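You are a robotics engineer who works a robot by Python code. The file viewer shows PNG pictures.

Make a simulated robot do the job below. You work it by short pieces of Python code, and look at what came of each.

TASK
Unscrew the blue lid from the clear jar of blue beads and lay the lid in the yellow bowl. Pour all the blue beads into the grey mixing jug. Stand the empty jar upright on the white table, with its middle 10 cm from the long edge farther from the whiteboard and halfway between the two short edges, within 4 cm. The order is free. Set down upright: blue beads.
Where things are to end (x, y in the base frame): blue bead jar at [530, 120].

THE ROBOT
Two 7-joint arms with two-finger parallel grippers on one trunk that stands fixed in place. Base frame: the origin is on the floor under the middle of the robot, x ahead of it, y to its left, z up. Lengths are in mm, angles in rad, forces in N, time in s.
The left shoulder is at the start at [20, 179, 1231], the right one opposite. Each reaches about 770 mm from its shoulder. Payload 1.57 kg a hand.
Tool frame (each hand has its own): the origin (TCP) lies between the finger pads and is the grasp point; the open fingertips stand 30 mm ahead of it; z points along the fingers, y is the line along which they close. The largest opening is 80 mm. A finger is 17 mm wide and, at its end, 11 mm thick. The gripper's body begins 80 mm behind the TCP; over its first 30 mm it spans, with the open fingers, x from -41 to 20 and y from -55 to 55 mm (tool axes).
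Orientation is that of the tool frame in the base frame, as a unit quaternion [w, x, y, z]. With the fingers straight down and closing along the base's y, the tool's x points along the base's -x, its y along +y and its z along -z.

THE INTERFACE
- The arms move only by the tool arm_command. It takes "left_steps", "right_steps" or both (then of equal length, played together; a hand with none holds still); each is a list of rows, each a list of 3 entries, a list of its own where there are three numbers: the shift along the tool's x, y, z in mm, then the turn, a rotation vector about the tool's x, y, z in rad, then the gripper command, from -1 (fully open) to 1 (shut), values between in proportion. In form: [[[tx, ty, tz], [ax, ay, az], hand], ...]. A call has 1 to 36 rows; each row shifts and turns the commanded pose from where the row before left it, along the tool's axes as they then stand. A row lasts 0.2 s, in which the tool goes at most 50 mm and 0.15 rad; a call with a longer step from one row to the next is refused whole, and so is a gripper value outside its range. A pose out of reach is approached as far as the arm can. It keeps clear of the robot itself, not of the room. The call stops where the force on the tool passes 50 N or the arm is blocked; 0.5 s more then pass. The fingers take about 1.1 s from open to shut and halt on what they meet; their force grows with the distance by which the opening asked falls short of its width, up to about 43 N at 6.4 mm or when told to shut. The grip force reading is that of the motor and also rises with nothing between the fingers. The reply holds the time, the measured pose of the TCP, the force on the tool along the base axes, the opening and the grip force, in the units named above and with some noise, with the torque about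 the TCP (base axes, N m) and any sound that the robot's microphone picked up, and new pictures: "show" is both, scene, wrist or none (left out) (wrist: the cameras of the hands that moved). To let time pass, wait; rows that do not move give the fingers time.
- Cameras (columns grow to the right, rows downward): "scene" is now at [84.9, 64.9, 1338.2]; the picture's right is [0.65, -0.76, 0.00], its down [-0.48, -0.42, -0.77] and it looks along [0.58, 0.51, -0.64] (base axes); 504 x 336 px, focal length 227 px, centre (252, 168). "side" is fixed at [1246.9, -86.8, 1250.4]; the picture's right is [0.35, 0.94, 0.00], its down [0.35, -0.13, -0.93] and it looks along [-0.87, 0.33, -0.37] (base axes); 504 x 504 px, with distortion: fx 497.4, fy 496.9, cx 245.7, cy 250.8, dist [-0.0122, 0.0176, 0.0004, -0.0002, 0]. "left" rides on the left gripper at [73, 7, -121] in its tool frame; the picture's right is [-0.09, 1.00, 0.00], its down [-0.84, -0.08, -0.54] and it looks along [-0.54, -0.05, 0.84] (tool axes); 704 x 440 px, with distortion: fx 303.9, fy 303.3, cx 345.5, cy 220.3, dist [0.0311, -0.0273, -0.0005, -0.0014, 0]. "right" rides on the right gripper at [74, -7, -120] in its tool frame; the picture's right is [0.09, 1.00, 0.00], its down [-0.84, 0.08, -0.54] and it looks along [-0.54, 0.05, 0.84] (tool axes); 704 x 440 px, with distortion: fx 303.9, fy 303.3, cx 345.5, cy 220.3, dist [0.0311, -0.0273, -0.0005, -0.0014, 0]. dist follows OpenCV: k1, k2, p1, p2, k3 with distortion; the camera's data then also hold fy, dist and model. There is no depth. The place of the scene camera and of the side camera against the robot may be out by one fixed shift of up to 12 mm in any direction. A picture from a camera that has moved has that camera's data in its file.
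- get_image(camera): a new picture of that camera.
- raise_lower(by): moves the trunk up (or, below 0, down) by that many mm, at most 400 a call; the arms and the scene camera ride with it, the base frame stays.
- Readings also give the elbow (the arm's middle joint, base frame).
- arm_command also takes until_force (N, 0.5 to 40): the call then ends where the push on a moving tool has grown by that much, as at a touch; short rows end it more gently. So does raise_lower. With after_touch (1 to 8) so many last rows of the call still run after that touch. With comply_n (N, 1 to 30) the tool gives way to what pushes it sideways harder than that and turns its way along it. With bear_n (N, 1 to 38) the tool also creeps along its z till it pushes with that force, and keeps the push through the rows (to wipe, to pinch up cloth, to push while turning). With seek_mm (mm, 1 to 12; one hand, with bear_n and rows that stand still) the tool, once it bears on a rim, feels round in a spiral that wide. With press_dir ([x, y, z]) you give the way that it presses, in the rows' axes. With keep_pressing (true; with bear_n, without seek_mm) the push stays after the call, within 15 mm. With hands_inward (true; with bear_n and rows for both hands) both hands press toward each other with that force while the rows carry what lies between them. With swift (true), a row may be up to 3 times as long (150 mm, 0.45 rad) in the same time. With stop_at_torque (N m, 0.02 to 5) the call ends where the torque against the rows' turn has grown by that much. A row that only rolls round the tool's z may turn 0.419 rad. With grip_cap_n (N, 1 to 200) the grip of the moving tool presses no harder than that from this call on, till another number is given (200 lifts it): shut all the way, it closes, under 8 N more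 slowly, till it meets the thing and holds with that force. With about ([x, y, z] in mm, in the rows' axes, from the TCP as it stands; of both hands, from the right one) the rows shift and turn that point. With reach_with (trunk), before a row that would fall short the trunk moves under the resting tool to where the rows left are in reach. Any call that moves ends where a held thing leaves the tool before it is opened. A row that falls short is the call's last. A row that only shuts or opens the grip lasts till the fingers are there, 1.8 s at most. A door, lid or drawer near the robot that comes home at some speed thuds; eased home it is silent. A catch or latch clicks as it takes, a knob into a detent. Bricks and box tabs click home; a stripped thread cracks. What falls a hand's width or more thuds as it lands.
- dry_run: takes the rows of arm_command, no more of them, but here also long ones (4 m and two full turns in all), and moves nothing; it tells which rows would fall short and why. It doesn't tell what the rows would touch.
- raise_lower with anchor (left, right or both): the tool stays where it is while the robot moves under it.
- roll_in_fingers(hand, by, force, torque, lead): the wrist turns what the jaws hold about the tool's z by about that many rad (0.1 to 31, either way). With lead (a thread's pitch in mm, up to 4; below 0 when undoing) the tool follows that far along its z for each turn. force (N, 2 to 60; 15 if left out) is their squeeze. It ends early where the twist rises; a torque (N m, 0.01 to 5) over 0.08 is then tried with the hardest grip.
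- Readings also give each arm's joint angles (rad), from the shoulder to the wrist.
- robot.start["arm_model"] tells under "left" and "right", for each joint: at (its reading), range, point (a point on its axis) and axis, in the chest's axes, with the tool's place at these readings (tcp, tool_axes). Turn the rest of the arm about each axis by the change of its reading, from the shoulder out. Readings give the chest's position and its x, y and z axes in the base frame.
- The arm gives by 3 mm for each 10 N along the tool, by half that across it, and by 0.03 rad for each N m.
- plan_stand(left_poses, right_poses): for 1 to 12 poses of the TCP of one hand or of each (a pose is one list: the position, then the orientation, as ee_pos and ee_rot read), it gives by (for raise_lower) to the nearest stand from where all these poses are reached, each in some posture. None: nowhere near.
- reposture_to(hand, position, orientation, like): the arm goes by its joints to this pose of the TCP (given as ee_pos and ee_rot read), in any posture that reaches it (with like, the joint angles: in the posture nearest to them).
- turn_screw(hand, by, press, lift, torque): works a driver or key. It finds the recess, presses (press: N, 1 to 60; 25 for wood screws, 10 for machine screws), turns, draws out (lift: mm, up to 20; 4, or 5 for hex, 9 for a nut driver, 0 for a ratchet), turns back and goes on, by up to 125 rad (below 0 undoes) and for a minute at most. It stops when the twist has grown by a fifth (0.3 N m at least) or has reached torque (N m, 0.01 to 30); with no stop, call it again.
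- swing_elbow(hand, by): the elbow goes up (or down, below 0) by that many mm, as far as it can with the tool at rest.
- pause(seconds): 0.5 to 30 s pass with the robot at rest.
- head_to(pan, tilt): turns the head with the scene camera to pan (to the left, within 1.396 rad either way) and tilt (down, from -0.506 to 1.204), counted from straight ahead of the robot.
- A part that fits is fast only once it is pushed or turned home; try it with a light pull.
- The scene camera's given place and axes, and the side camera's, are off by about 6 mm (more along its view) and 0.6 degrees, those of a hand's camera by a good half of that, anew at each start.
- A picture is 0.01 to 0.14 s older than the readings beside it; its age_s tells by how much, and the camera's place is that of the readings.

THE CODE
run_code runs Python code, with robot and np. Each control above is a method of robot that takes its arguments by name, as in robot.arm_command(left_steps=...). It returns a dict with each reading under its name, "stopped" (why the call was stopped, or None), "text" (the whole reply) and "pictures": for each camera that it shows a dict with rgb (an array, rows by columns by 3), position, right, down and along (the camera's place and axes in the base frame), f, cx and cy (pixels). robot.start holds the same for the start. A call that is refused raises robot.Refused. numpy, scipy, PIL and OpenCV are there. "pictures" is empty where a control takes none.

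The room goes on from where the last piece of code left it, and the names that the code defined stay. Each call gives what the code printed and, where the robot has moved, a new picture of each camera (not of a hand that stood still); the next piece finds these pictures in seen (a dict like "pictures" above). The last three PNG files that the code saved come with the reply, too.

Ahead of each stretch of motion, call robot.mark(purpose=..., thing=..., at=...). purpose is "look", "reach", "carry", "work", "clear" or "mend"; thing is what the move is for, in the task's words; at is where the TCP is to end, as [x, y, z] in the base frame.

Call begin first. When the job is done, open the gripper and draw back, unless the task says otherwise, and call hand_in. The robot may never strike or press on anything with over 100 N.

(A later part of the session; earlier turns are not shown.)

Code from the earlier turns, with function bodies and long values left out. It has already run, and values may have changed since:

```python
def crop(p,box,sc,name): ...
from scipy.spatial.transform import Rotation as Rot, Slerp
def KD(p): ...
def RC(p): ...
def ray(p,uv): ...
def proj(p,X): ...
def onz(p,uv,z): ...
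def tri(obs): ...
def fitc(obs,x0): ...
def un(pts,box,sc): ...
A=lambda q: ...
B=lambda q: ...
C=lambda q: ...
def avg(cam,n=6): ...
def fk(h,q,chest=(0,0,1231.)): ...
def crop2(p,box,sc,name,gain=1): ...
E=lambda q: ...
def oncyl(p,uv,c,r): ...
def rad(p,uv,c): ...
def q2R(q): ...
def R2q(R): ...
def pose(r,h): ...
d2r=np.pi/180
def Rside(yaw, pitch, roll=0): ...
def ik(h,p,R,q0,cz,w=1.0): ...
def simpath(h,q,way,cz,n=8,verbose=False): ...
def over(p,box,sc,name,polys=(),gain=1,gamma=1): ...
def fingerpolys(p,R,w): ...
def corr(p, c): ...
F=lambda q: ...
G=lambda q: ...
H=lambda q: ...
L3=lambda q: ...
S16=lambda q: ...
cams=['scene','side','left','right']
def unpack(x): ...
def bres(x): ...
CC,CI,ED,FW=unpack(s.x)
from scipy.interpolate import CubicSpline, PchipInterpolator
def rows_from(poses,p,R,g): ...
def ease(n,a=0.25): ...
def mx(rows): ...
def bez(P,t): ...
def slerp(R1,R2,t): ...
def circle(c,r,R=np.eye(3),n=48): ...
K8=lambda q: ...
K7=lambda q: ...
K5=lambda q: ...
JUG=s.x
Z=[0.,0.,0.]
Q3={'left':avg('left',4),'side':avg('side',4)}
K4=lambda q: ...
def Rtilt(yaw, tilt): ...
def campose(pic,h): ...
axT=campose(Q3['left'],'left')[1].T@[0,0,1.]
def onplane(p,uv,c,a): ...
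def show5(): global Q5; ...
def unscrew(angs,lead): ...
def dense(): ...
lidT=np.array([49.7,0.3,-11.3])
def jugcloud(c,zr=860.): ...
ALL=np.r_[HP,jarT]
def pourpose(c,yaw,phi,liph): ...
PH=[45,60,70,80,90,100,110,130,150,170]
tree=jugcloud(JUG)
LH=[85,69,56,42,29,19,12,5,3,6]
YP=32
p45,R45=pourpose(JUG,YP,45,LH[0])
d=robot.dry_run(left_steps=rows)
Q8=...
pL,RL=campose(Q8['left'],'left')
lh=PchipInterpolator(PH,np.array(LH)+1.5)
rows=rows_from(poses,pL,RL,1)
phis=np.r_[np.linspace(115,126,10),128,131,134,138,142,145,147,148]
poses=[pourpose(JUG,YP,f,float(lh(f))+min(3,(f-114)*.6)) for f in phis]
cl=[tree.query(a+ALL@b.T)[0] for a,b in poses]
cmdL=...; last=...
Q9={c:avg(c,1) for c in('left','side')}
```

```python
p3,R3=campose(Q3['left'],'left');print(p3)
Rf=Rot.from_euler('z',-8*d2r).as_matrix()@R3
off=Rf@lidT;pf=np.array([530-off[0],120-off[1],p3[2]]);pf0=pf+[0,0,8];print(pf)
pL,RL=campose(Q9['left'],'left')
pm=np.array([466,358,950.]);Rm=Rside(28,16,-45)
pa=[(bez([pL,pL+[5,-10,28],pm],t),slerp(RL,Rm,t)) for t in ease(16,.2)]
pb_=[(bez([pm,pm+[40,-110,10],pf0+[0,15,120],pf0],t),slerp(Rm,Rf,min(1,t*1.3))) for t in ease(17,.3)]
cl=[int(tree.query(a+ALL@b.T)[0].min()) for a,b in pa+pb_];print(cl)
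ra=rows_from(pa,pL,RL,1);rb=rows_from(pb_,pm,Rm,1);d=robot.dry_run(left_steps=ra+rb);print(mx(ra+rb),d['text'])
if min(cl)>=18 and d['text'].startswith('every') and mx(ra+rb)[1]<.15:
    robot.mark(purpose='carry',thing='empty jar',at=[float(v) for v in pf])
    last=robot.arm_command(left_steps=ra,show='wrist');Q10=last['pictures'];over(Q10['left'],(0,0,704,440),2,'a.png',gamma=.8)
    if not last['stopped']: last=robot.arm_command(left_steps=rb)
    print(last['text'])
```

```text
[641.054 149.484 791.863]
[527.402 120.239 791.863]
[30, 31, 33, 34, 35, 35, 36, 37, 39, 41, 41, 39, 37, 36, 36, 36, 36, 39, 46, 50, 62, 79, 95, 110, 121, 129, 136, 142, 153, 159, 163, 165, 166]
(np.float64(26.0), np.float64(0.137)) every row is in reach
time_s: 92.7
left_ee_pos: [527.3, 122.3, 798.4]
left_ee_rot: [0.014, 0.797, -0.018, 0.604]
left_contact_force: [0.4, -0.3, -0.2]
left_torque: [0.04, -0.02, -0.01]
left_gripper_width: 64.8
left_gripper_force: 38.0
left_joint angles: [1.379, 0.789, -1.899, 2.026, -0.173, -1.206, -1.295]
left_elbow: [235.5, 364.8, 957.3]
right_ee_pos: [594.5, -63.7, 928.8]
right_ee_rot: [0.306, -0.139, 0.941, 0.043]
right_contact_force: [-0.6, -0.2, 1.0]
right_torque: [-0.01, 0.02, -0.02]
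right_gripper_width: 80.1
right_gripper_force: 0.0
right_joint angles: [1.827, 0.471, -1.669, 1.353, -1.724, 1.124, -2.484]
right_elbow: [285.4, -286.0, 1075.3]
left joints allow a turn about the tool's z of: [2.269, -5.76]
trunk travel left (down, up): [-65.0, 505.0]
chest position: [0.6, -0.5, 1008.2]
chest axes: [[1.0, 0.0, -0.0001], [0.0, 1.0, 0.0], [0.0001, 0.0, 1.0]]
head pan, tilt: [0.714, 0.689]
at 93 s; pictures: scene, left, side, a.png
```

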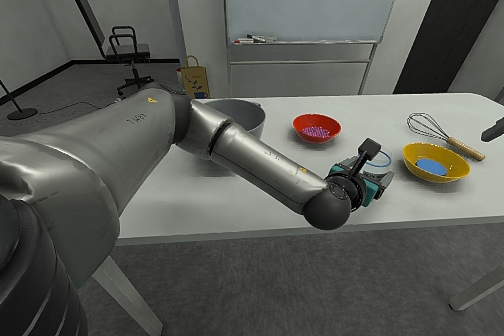

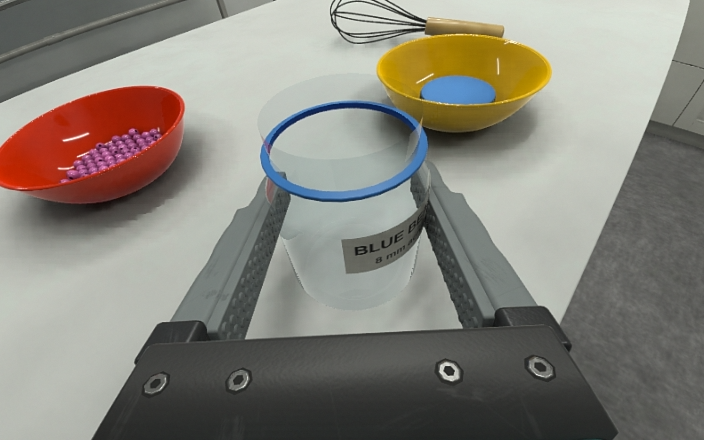

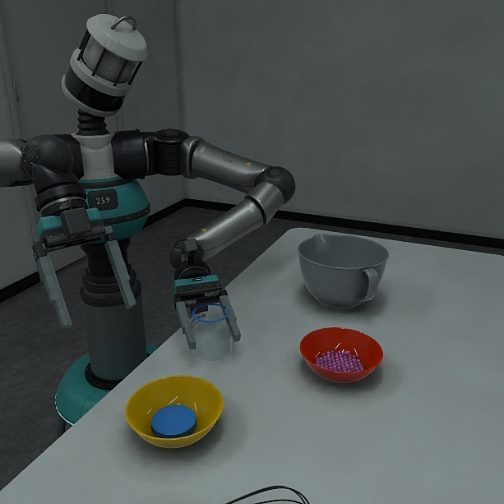

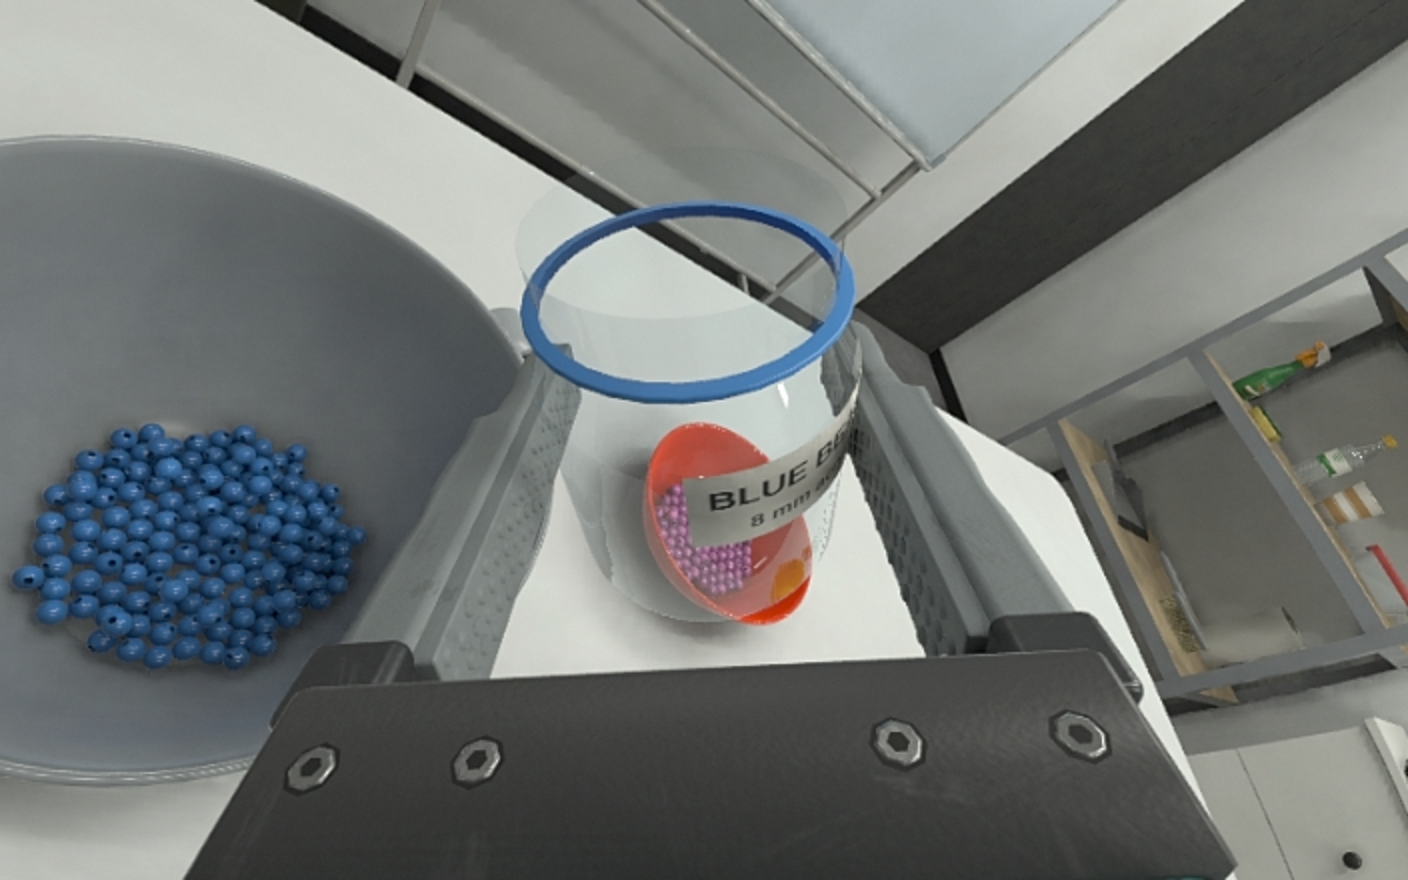

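```python
pL,RL=campose(seen['left'],'left');print(pL,RL@axT)
robot.mark(purpose='carry',thing='empty jar',at=[float(v) for v in pf])
tgt=np.r_[pf[:2],pf[2]-2.5]
poses=[(np.r_[pL[:2]+(tgt-pL)[:2]*min(1,2*t),pL[2]+(tgt-pL)[2]*t],Rf) for t in(.25,.5,.65,.78,.9,1)]
last=robot.arm_command(left_steps=rows_from(poses,pL,RL,1),until_force=3);print(last['text'])
```

```text
[528.206 121.64  800.78 ] [-0.    -0.001  1.   ]
time_s: 94.4
left_ee_pos: [526.7, 119.7, 792.8]
left_ee_rot: [0.015, 0.797, -0.019, 0.604]
left_contact_force: [-0.4, 0.1, 0.2]
left_torque: [0.01, -0.01, -0.01]
left_gripper_width: 64.8
left_gripper_force: 38.9
left_joint angles: [1.36, 0.777, -1.901, 2.014, -0.192, -1.211, -1.285]
left_elbow: [238.9, 362.5, 955.8]
right_ee_pos: [594.4, -63.8, 928.9]
right_ee_rot: [0.306, -0.139, 0.941, 0.043]
right_contact_force: [1.2, 0.2, 0.4]
right_torque: [0.0, 0.0, 0.03]
right_gripper_width: 80.1
right_gripper_force: 0.0
right_joint angles: [1.827, 0.471, -1.669, 1.353, -1.724, 1.124, -2.484]
right_elbow: [285.4, -286.0, 1075.3]
left joints allow a turn about the tool's z of: [2.269, -5.76]
trunk travel left (down, up): [-62.0, 508.0]
chest position: [0.5, -0.5, 1008.2]
chest axes: [[1.0, 0.0, 0.0], [0.0, 1.0, 0.0], [0.0, 0.0, 1.0]]
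head pan, tilt: [0.714, 0.689]
stopped in row 6 (left hand): the force on the tool changed by as much as was asked; the commanded pose now lies on the row's line, as far along as the tool got
at 94 s; pictures: scene, left, side
```

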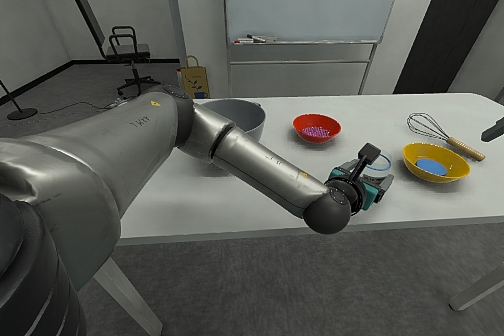

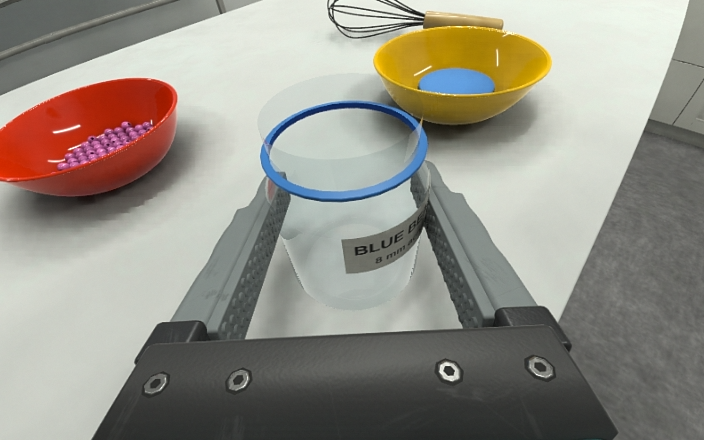

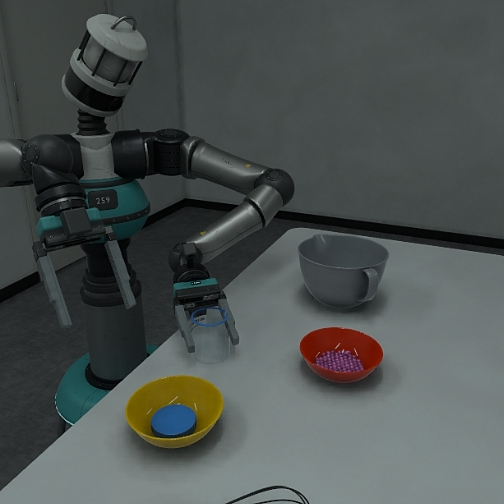

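```python
pL,RL=campose(seen['left'],'left');pe=np.array([452,124,900.]);Re=Rside(-3,42)
poses=[(bez([pL,pL-RL[:,2]*70+[0,0,15],pe],t),slerp(RL,Re,t)) for t in ease(10,.35)]
rows=[[Z,Z,-1]]*3+rows_from(poses,pL,RL,-1);d=robot.dry_run(left_steps=rows);print(d['text'])
if d['text'].startswith('every'):
    robot.mark(purpose='clear',thing='empty jar',at=[float(v) for v in pe])
    last=robot.arm_command(left_steps=rows);print(last['text'])
    QF={c:avg(c,3) for c in cams}
    pol=[circle([530,120,750],33),circle([530,120,840],28.5)]
    over(corr(QF['side'],CC['side']),(0,200,504,504),3,'a.png',pol+[circle([*JUG,858.3],91.8)],gain=1.6)
    over(corr(QF['left'],CC['left']),(0,0,704,440),2,'b.png',pol)
    over(QF['scene'],(0,70,504,336),3,'c.png',gain=1.2)
```

```text
every row is in reach
time_s: 97.7
left_ee_pos: [452.7, 125.4, 899.9]
left_ee_rot: [0.01, 0.914, -0.025, 0.404]
left_contact_force: [0.2, -0.4, 0.4]
left_torque: [0.0, -0.03, -0.03]
left_gripper_width: 80.1
left_gripper_force: 0.1
left_joint angles: [1.787, 0.906, -1.681, 2.29, 0.887, -1.36, -1.712]
left_elbow: [218.4, 388.9, 1049.4]
right_ee_pos: [594.4, -63.8, 928.9]
right_ee_rot: [0.306, -0.139, 0.941, 0.043]
right_contact_force: [-0.5, -0.5, -0.5]
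right_torque: [-0.01, 0.02, 0.0]
right_gripper_width: 80.1
right_gripper_force: 0.0
right_joint angles: [1.827, 0.471, -1.669, 1.353, -1.724, 1.124, -2.484]
right_elbow: [285.4, -286.0, 1075.3]
left joints allow a turn about the tool's z of: [1.745, -5.585]
trunk travel left (down, up): [-62.0, 508.0]
chest position: [0.5, -0.5, 1008.2]
chest axes: [[1.0, 0.0, 0.0], [0.0, 1.0, 0.0], [0.0, 0.0, 1.0]]
head pan, tilt: [0.714, 0.689]
at 98 s; pictures: scene, left, side, a.png, b.png, c.png
```

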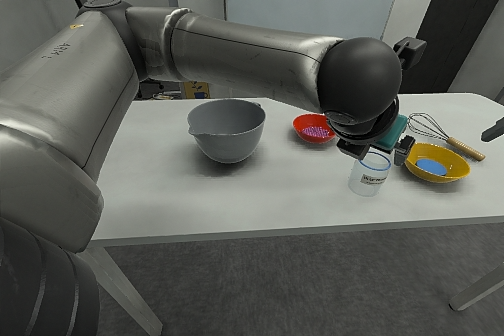

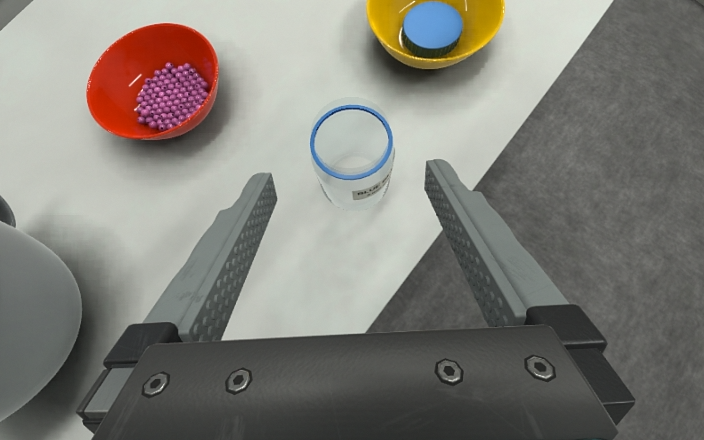

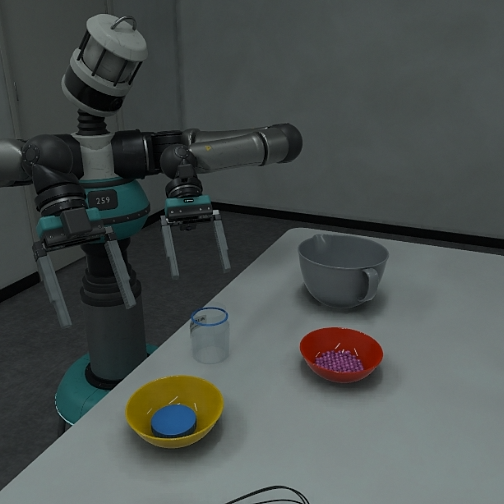

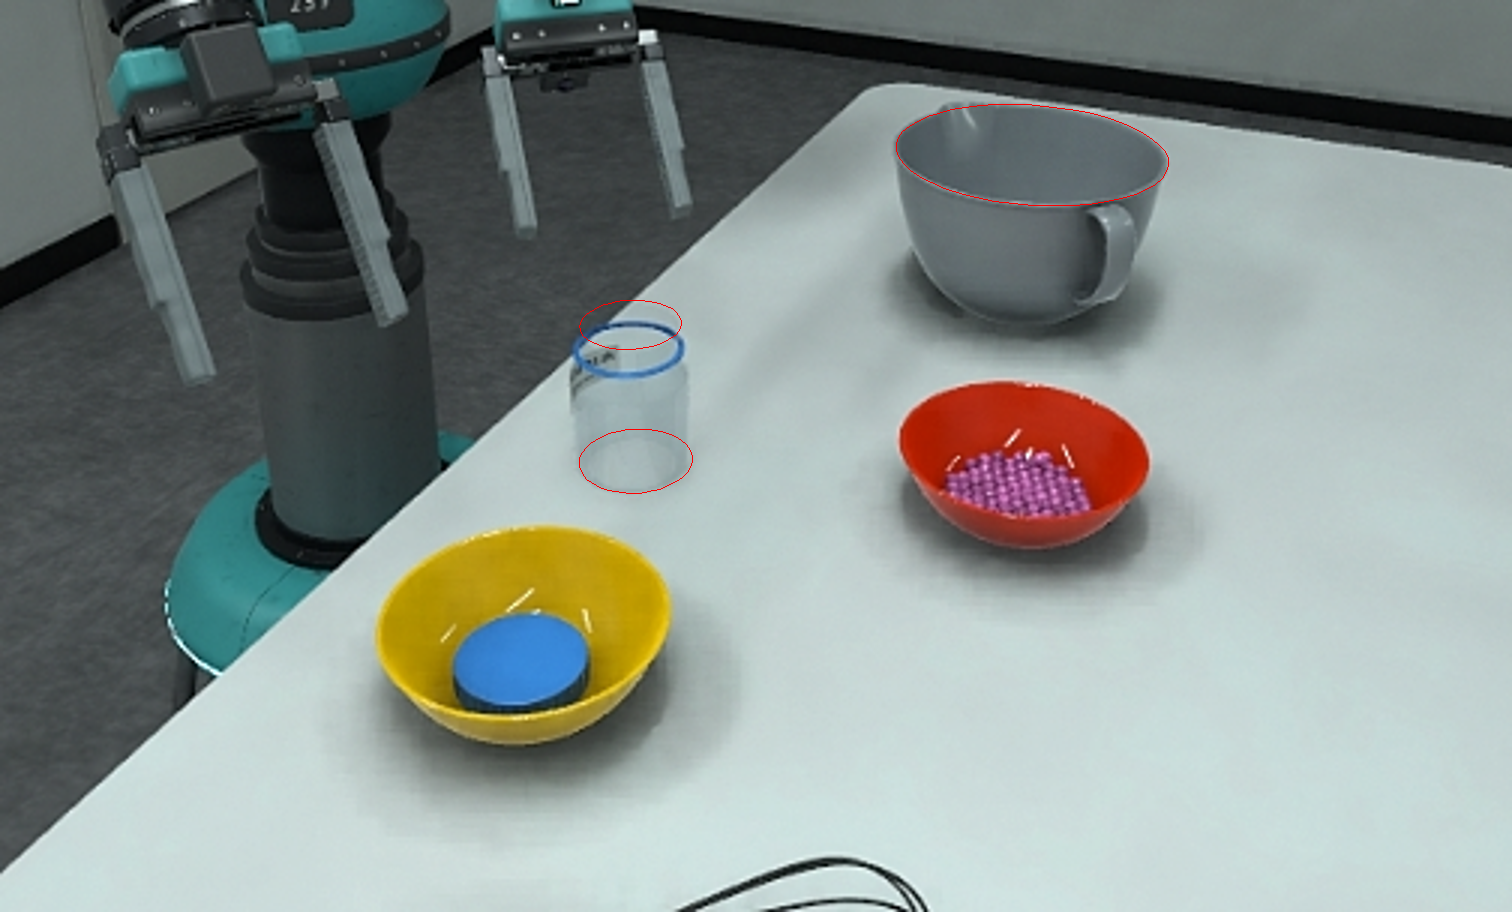

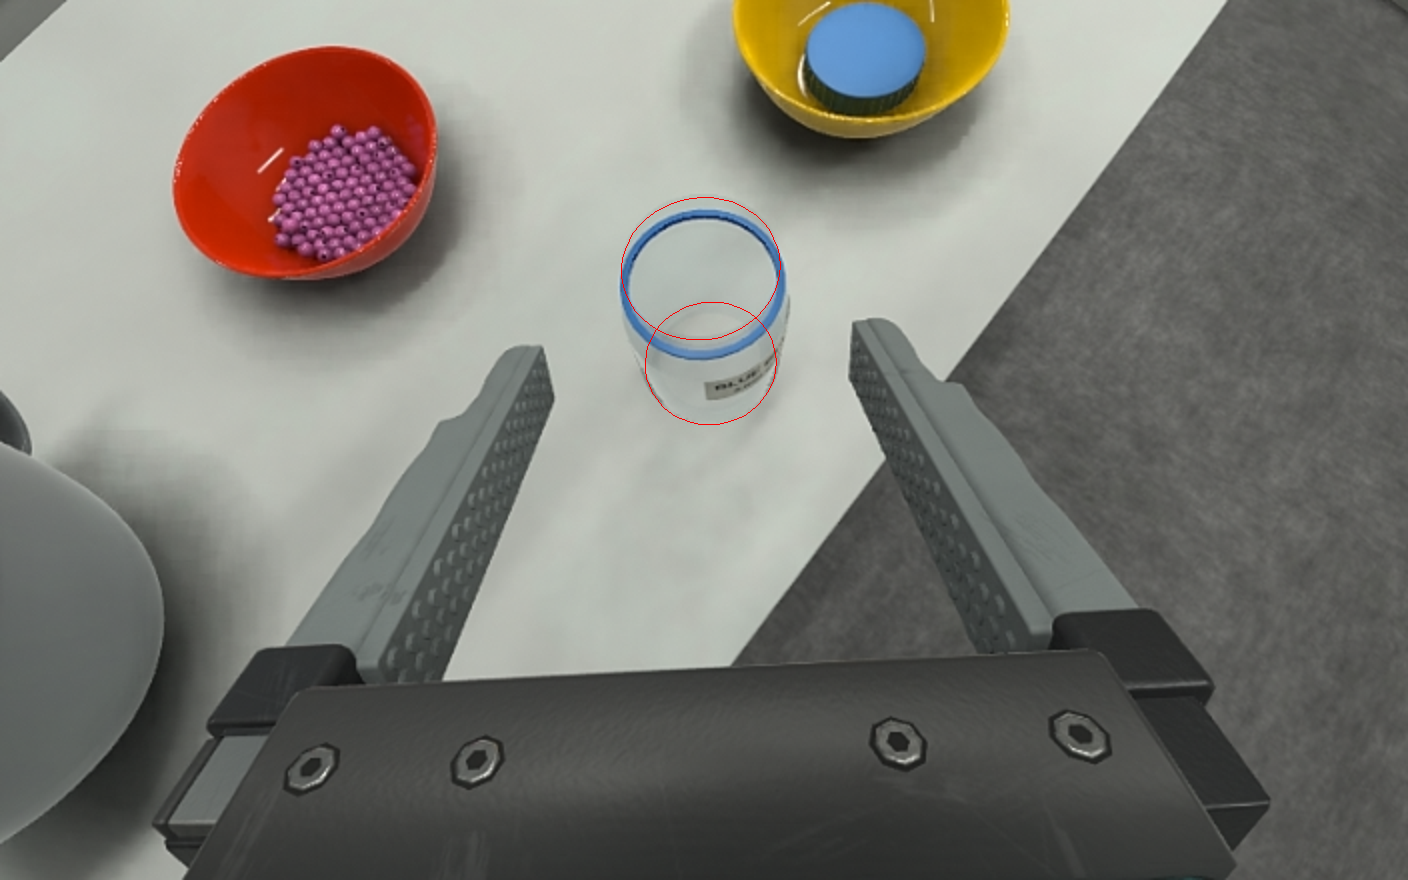

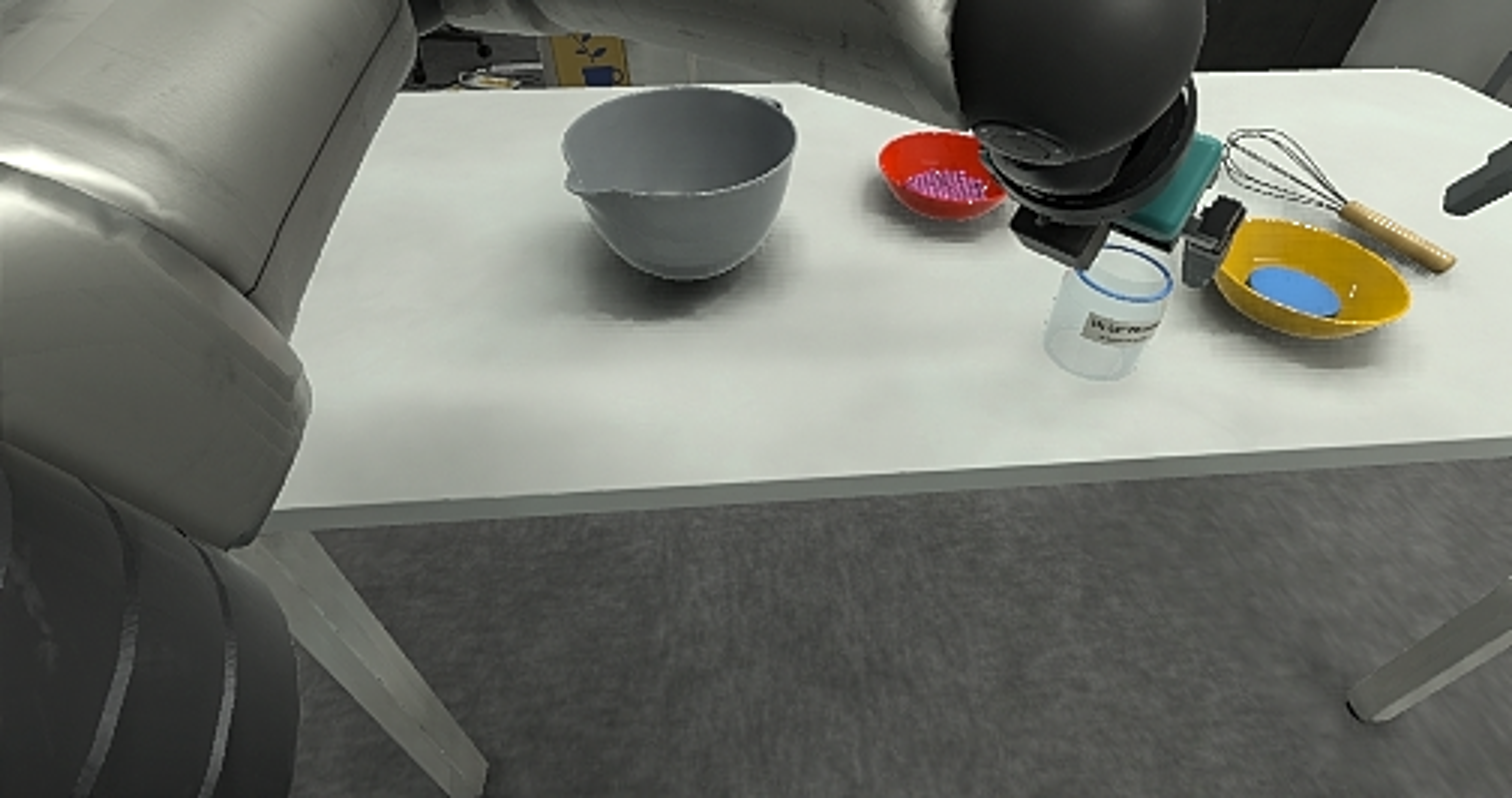

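Request:
hand_in()

```text
Handed in.
```

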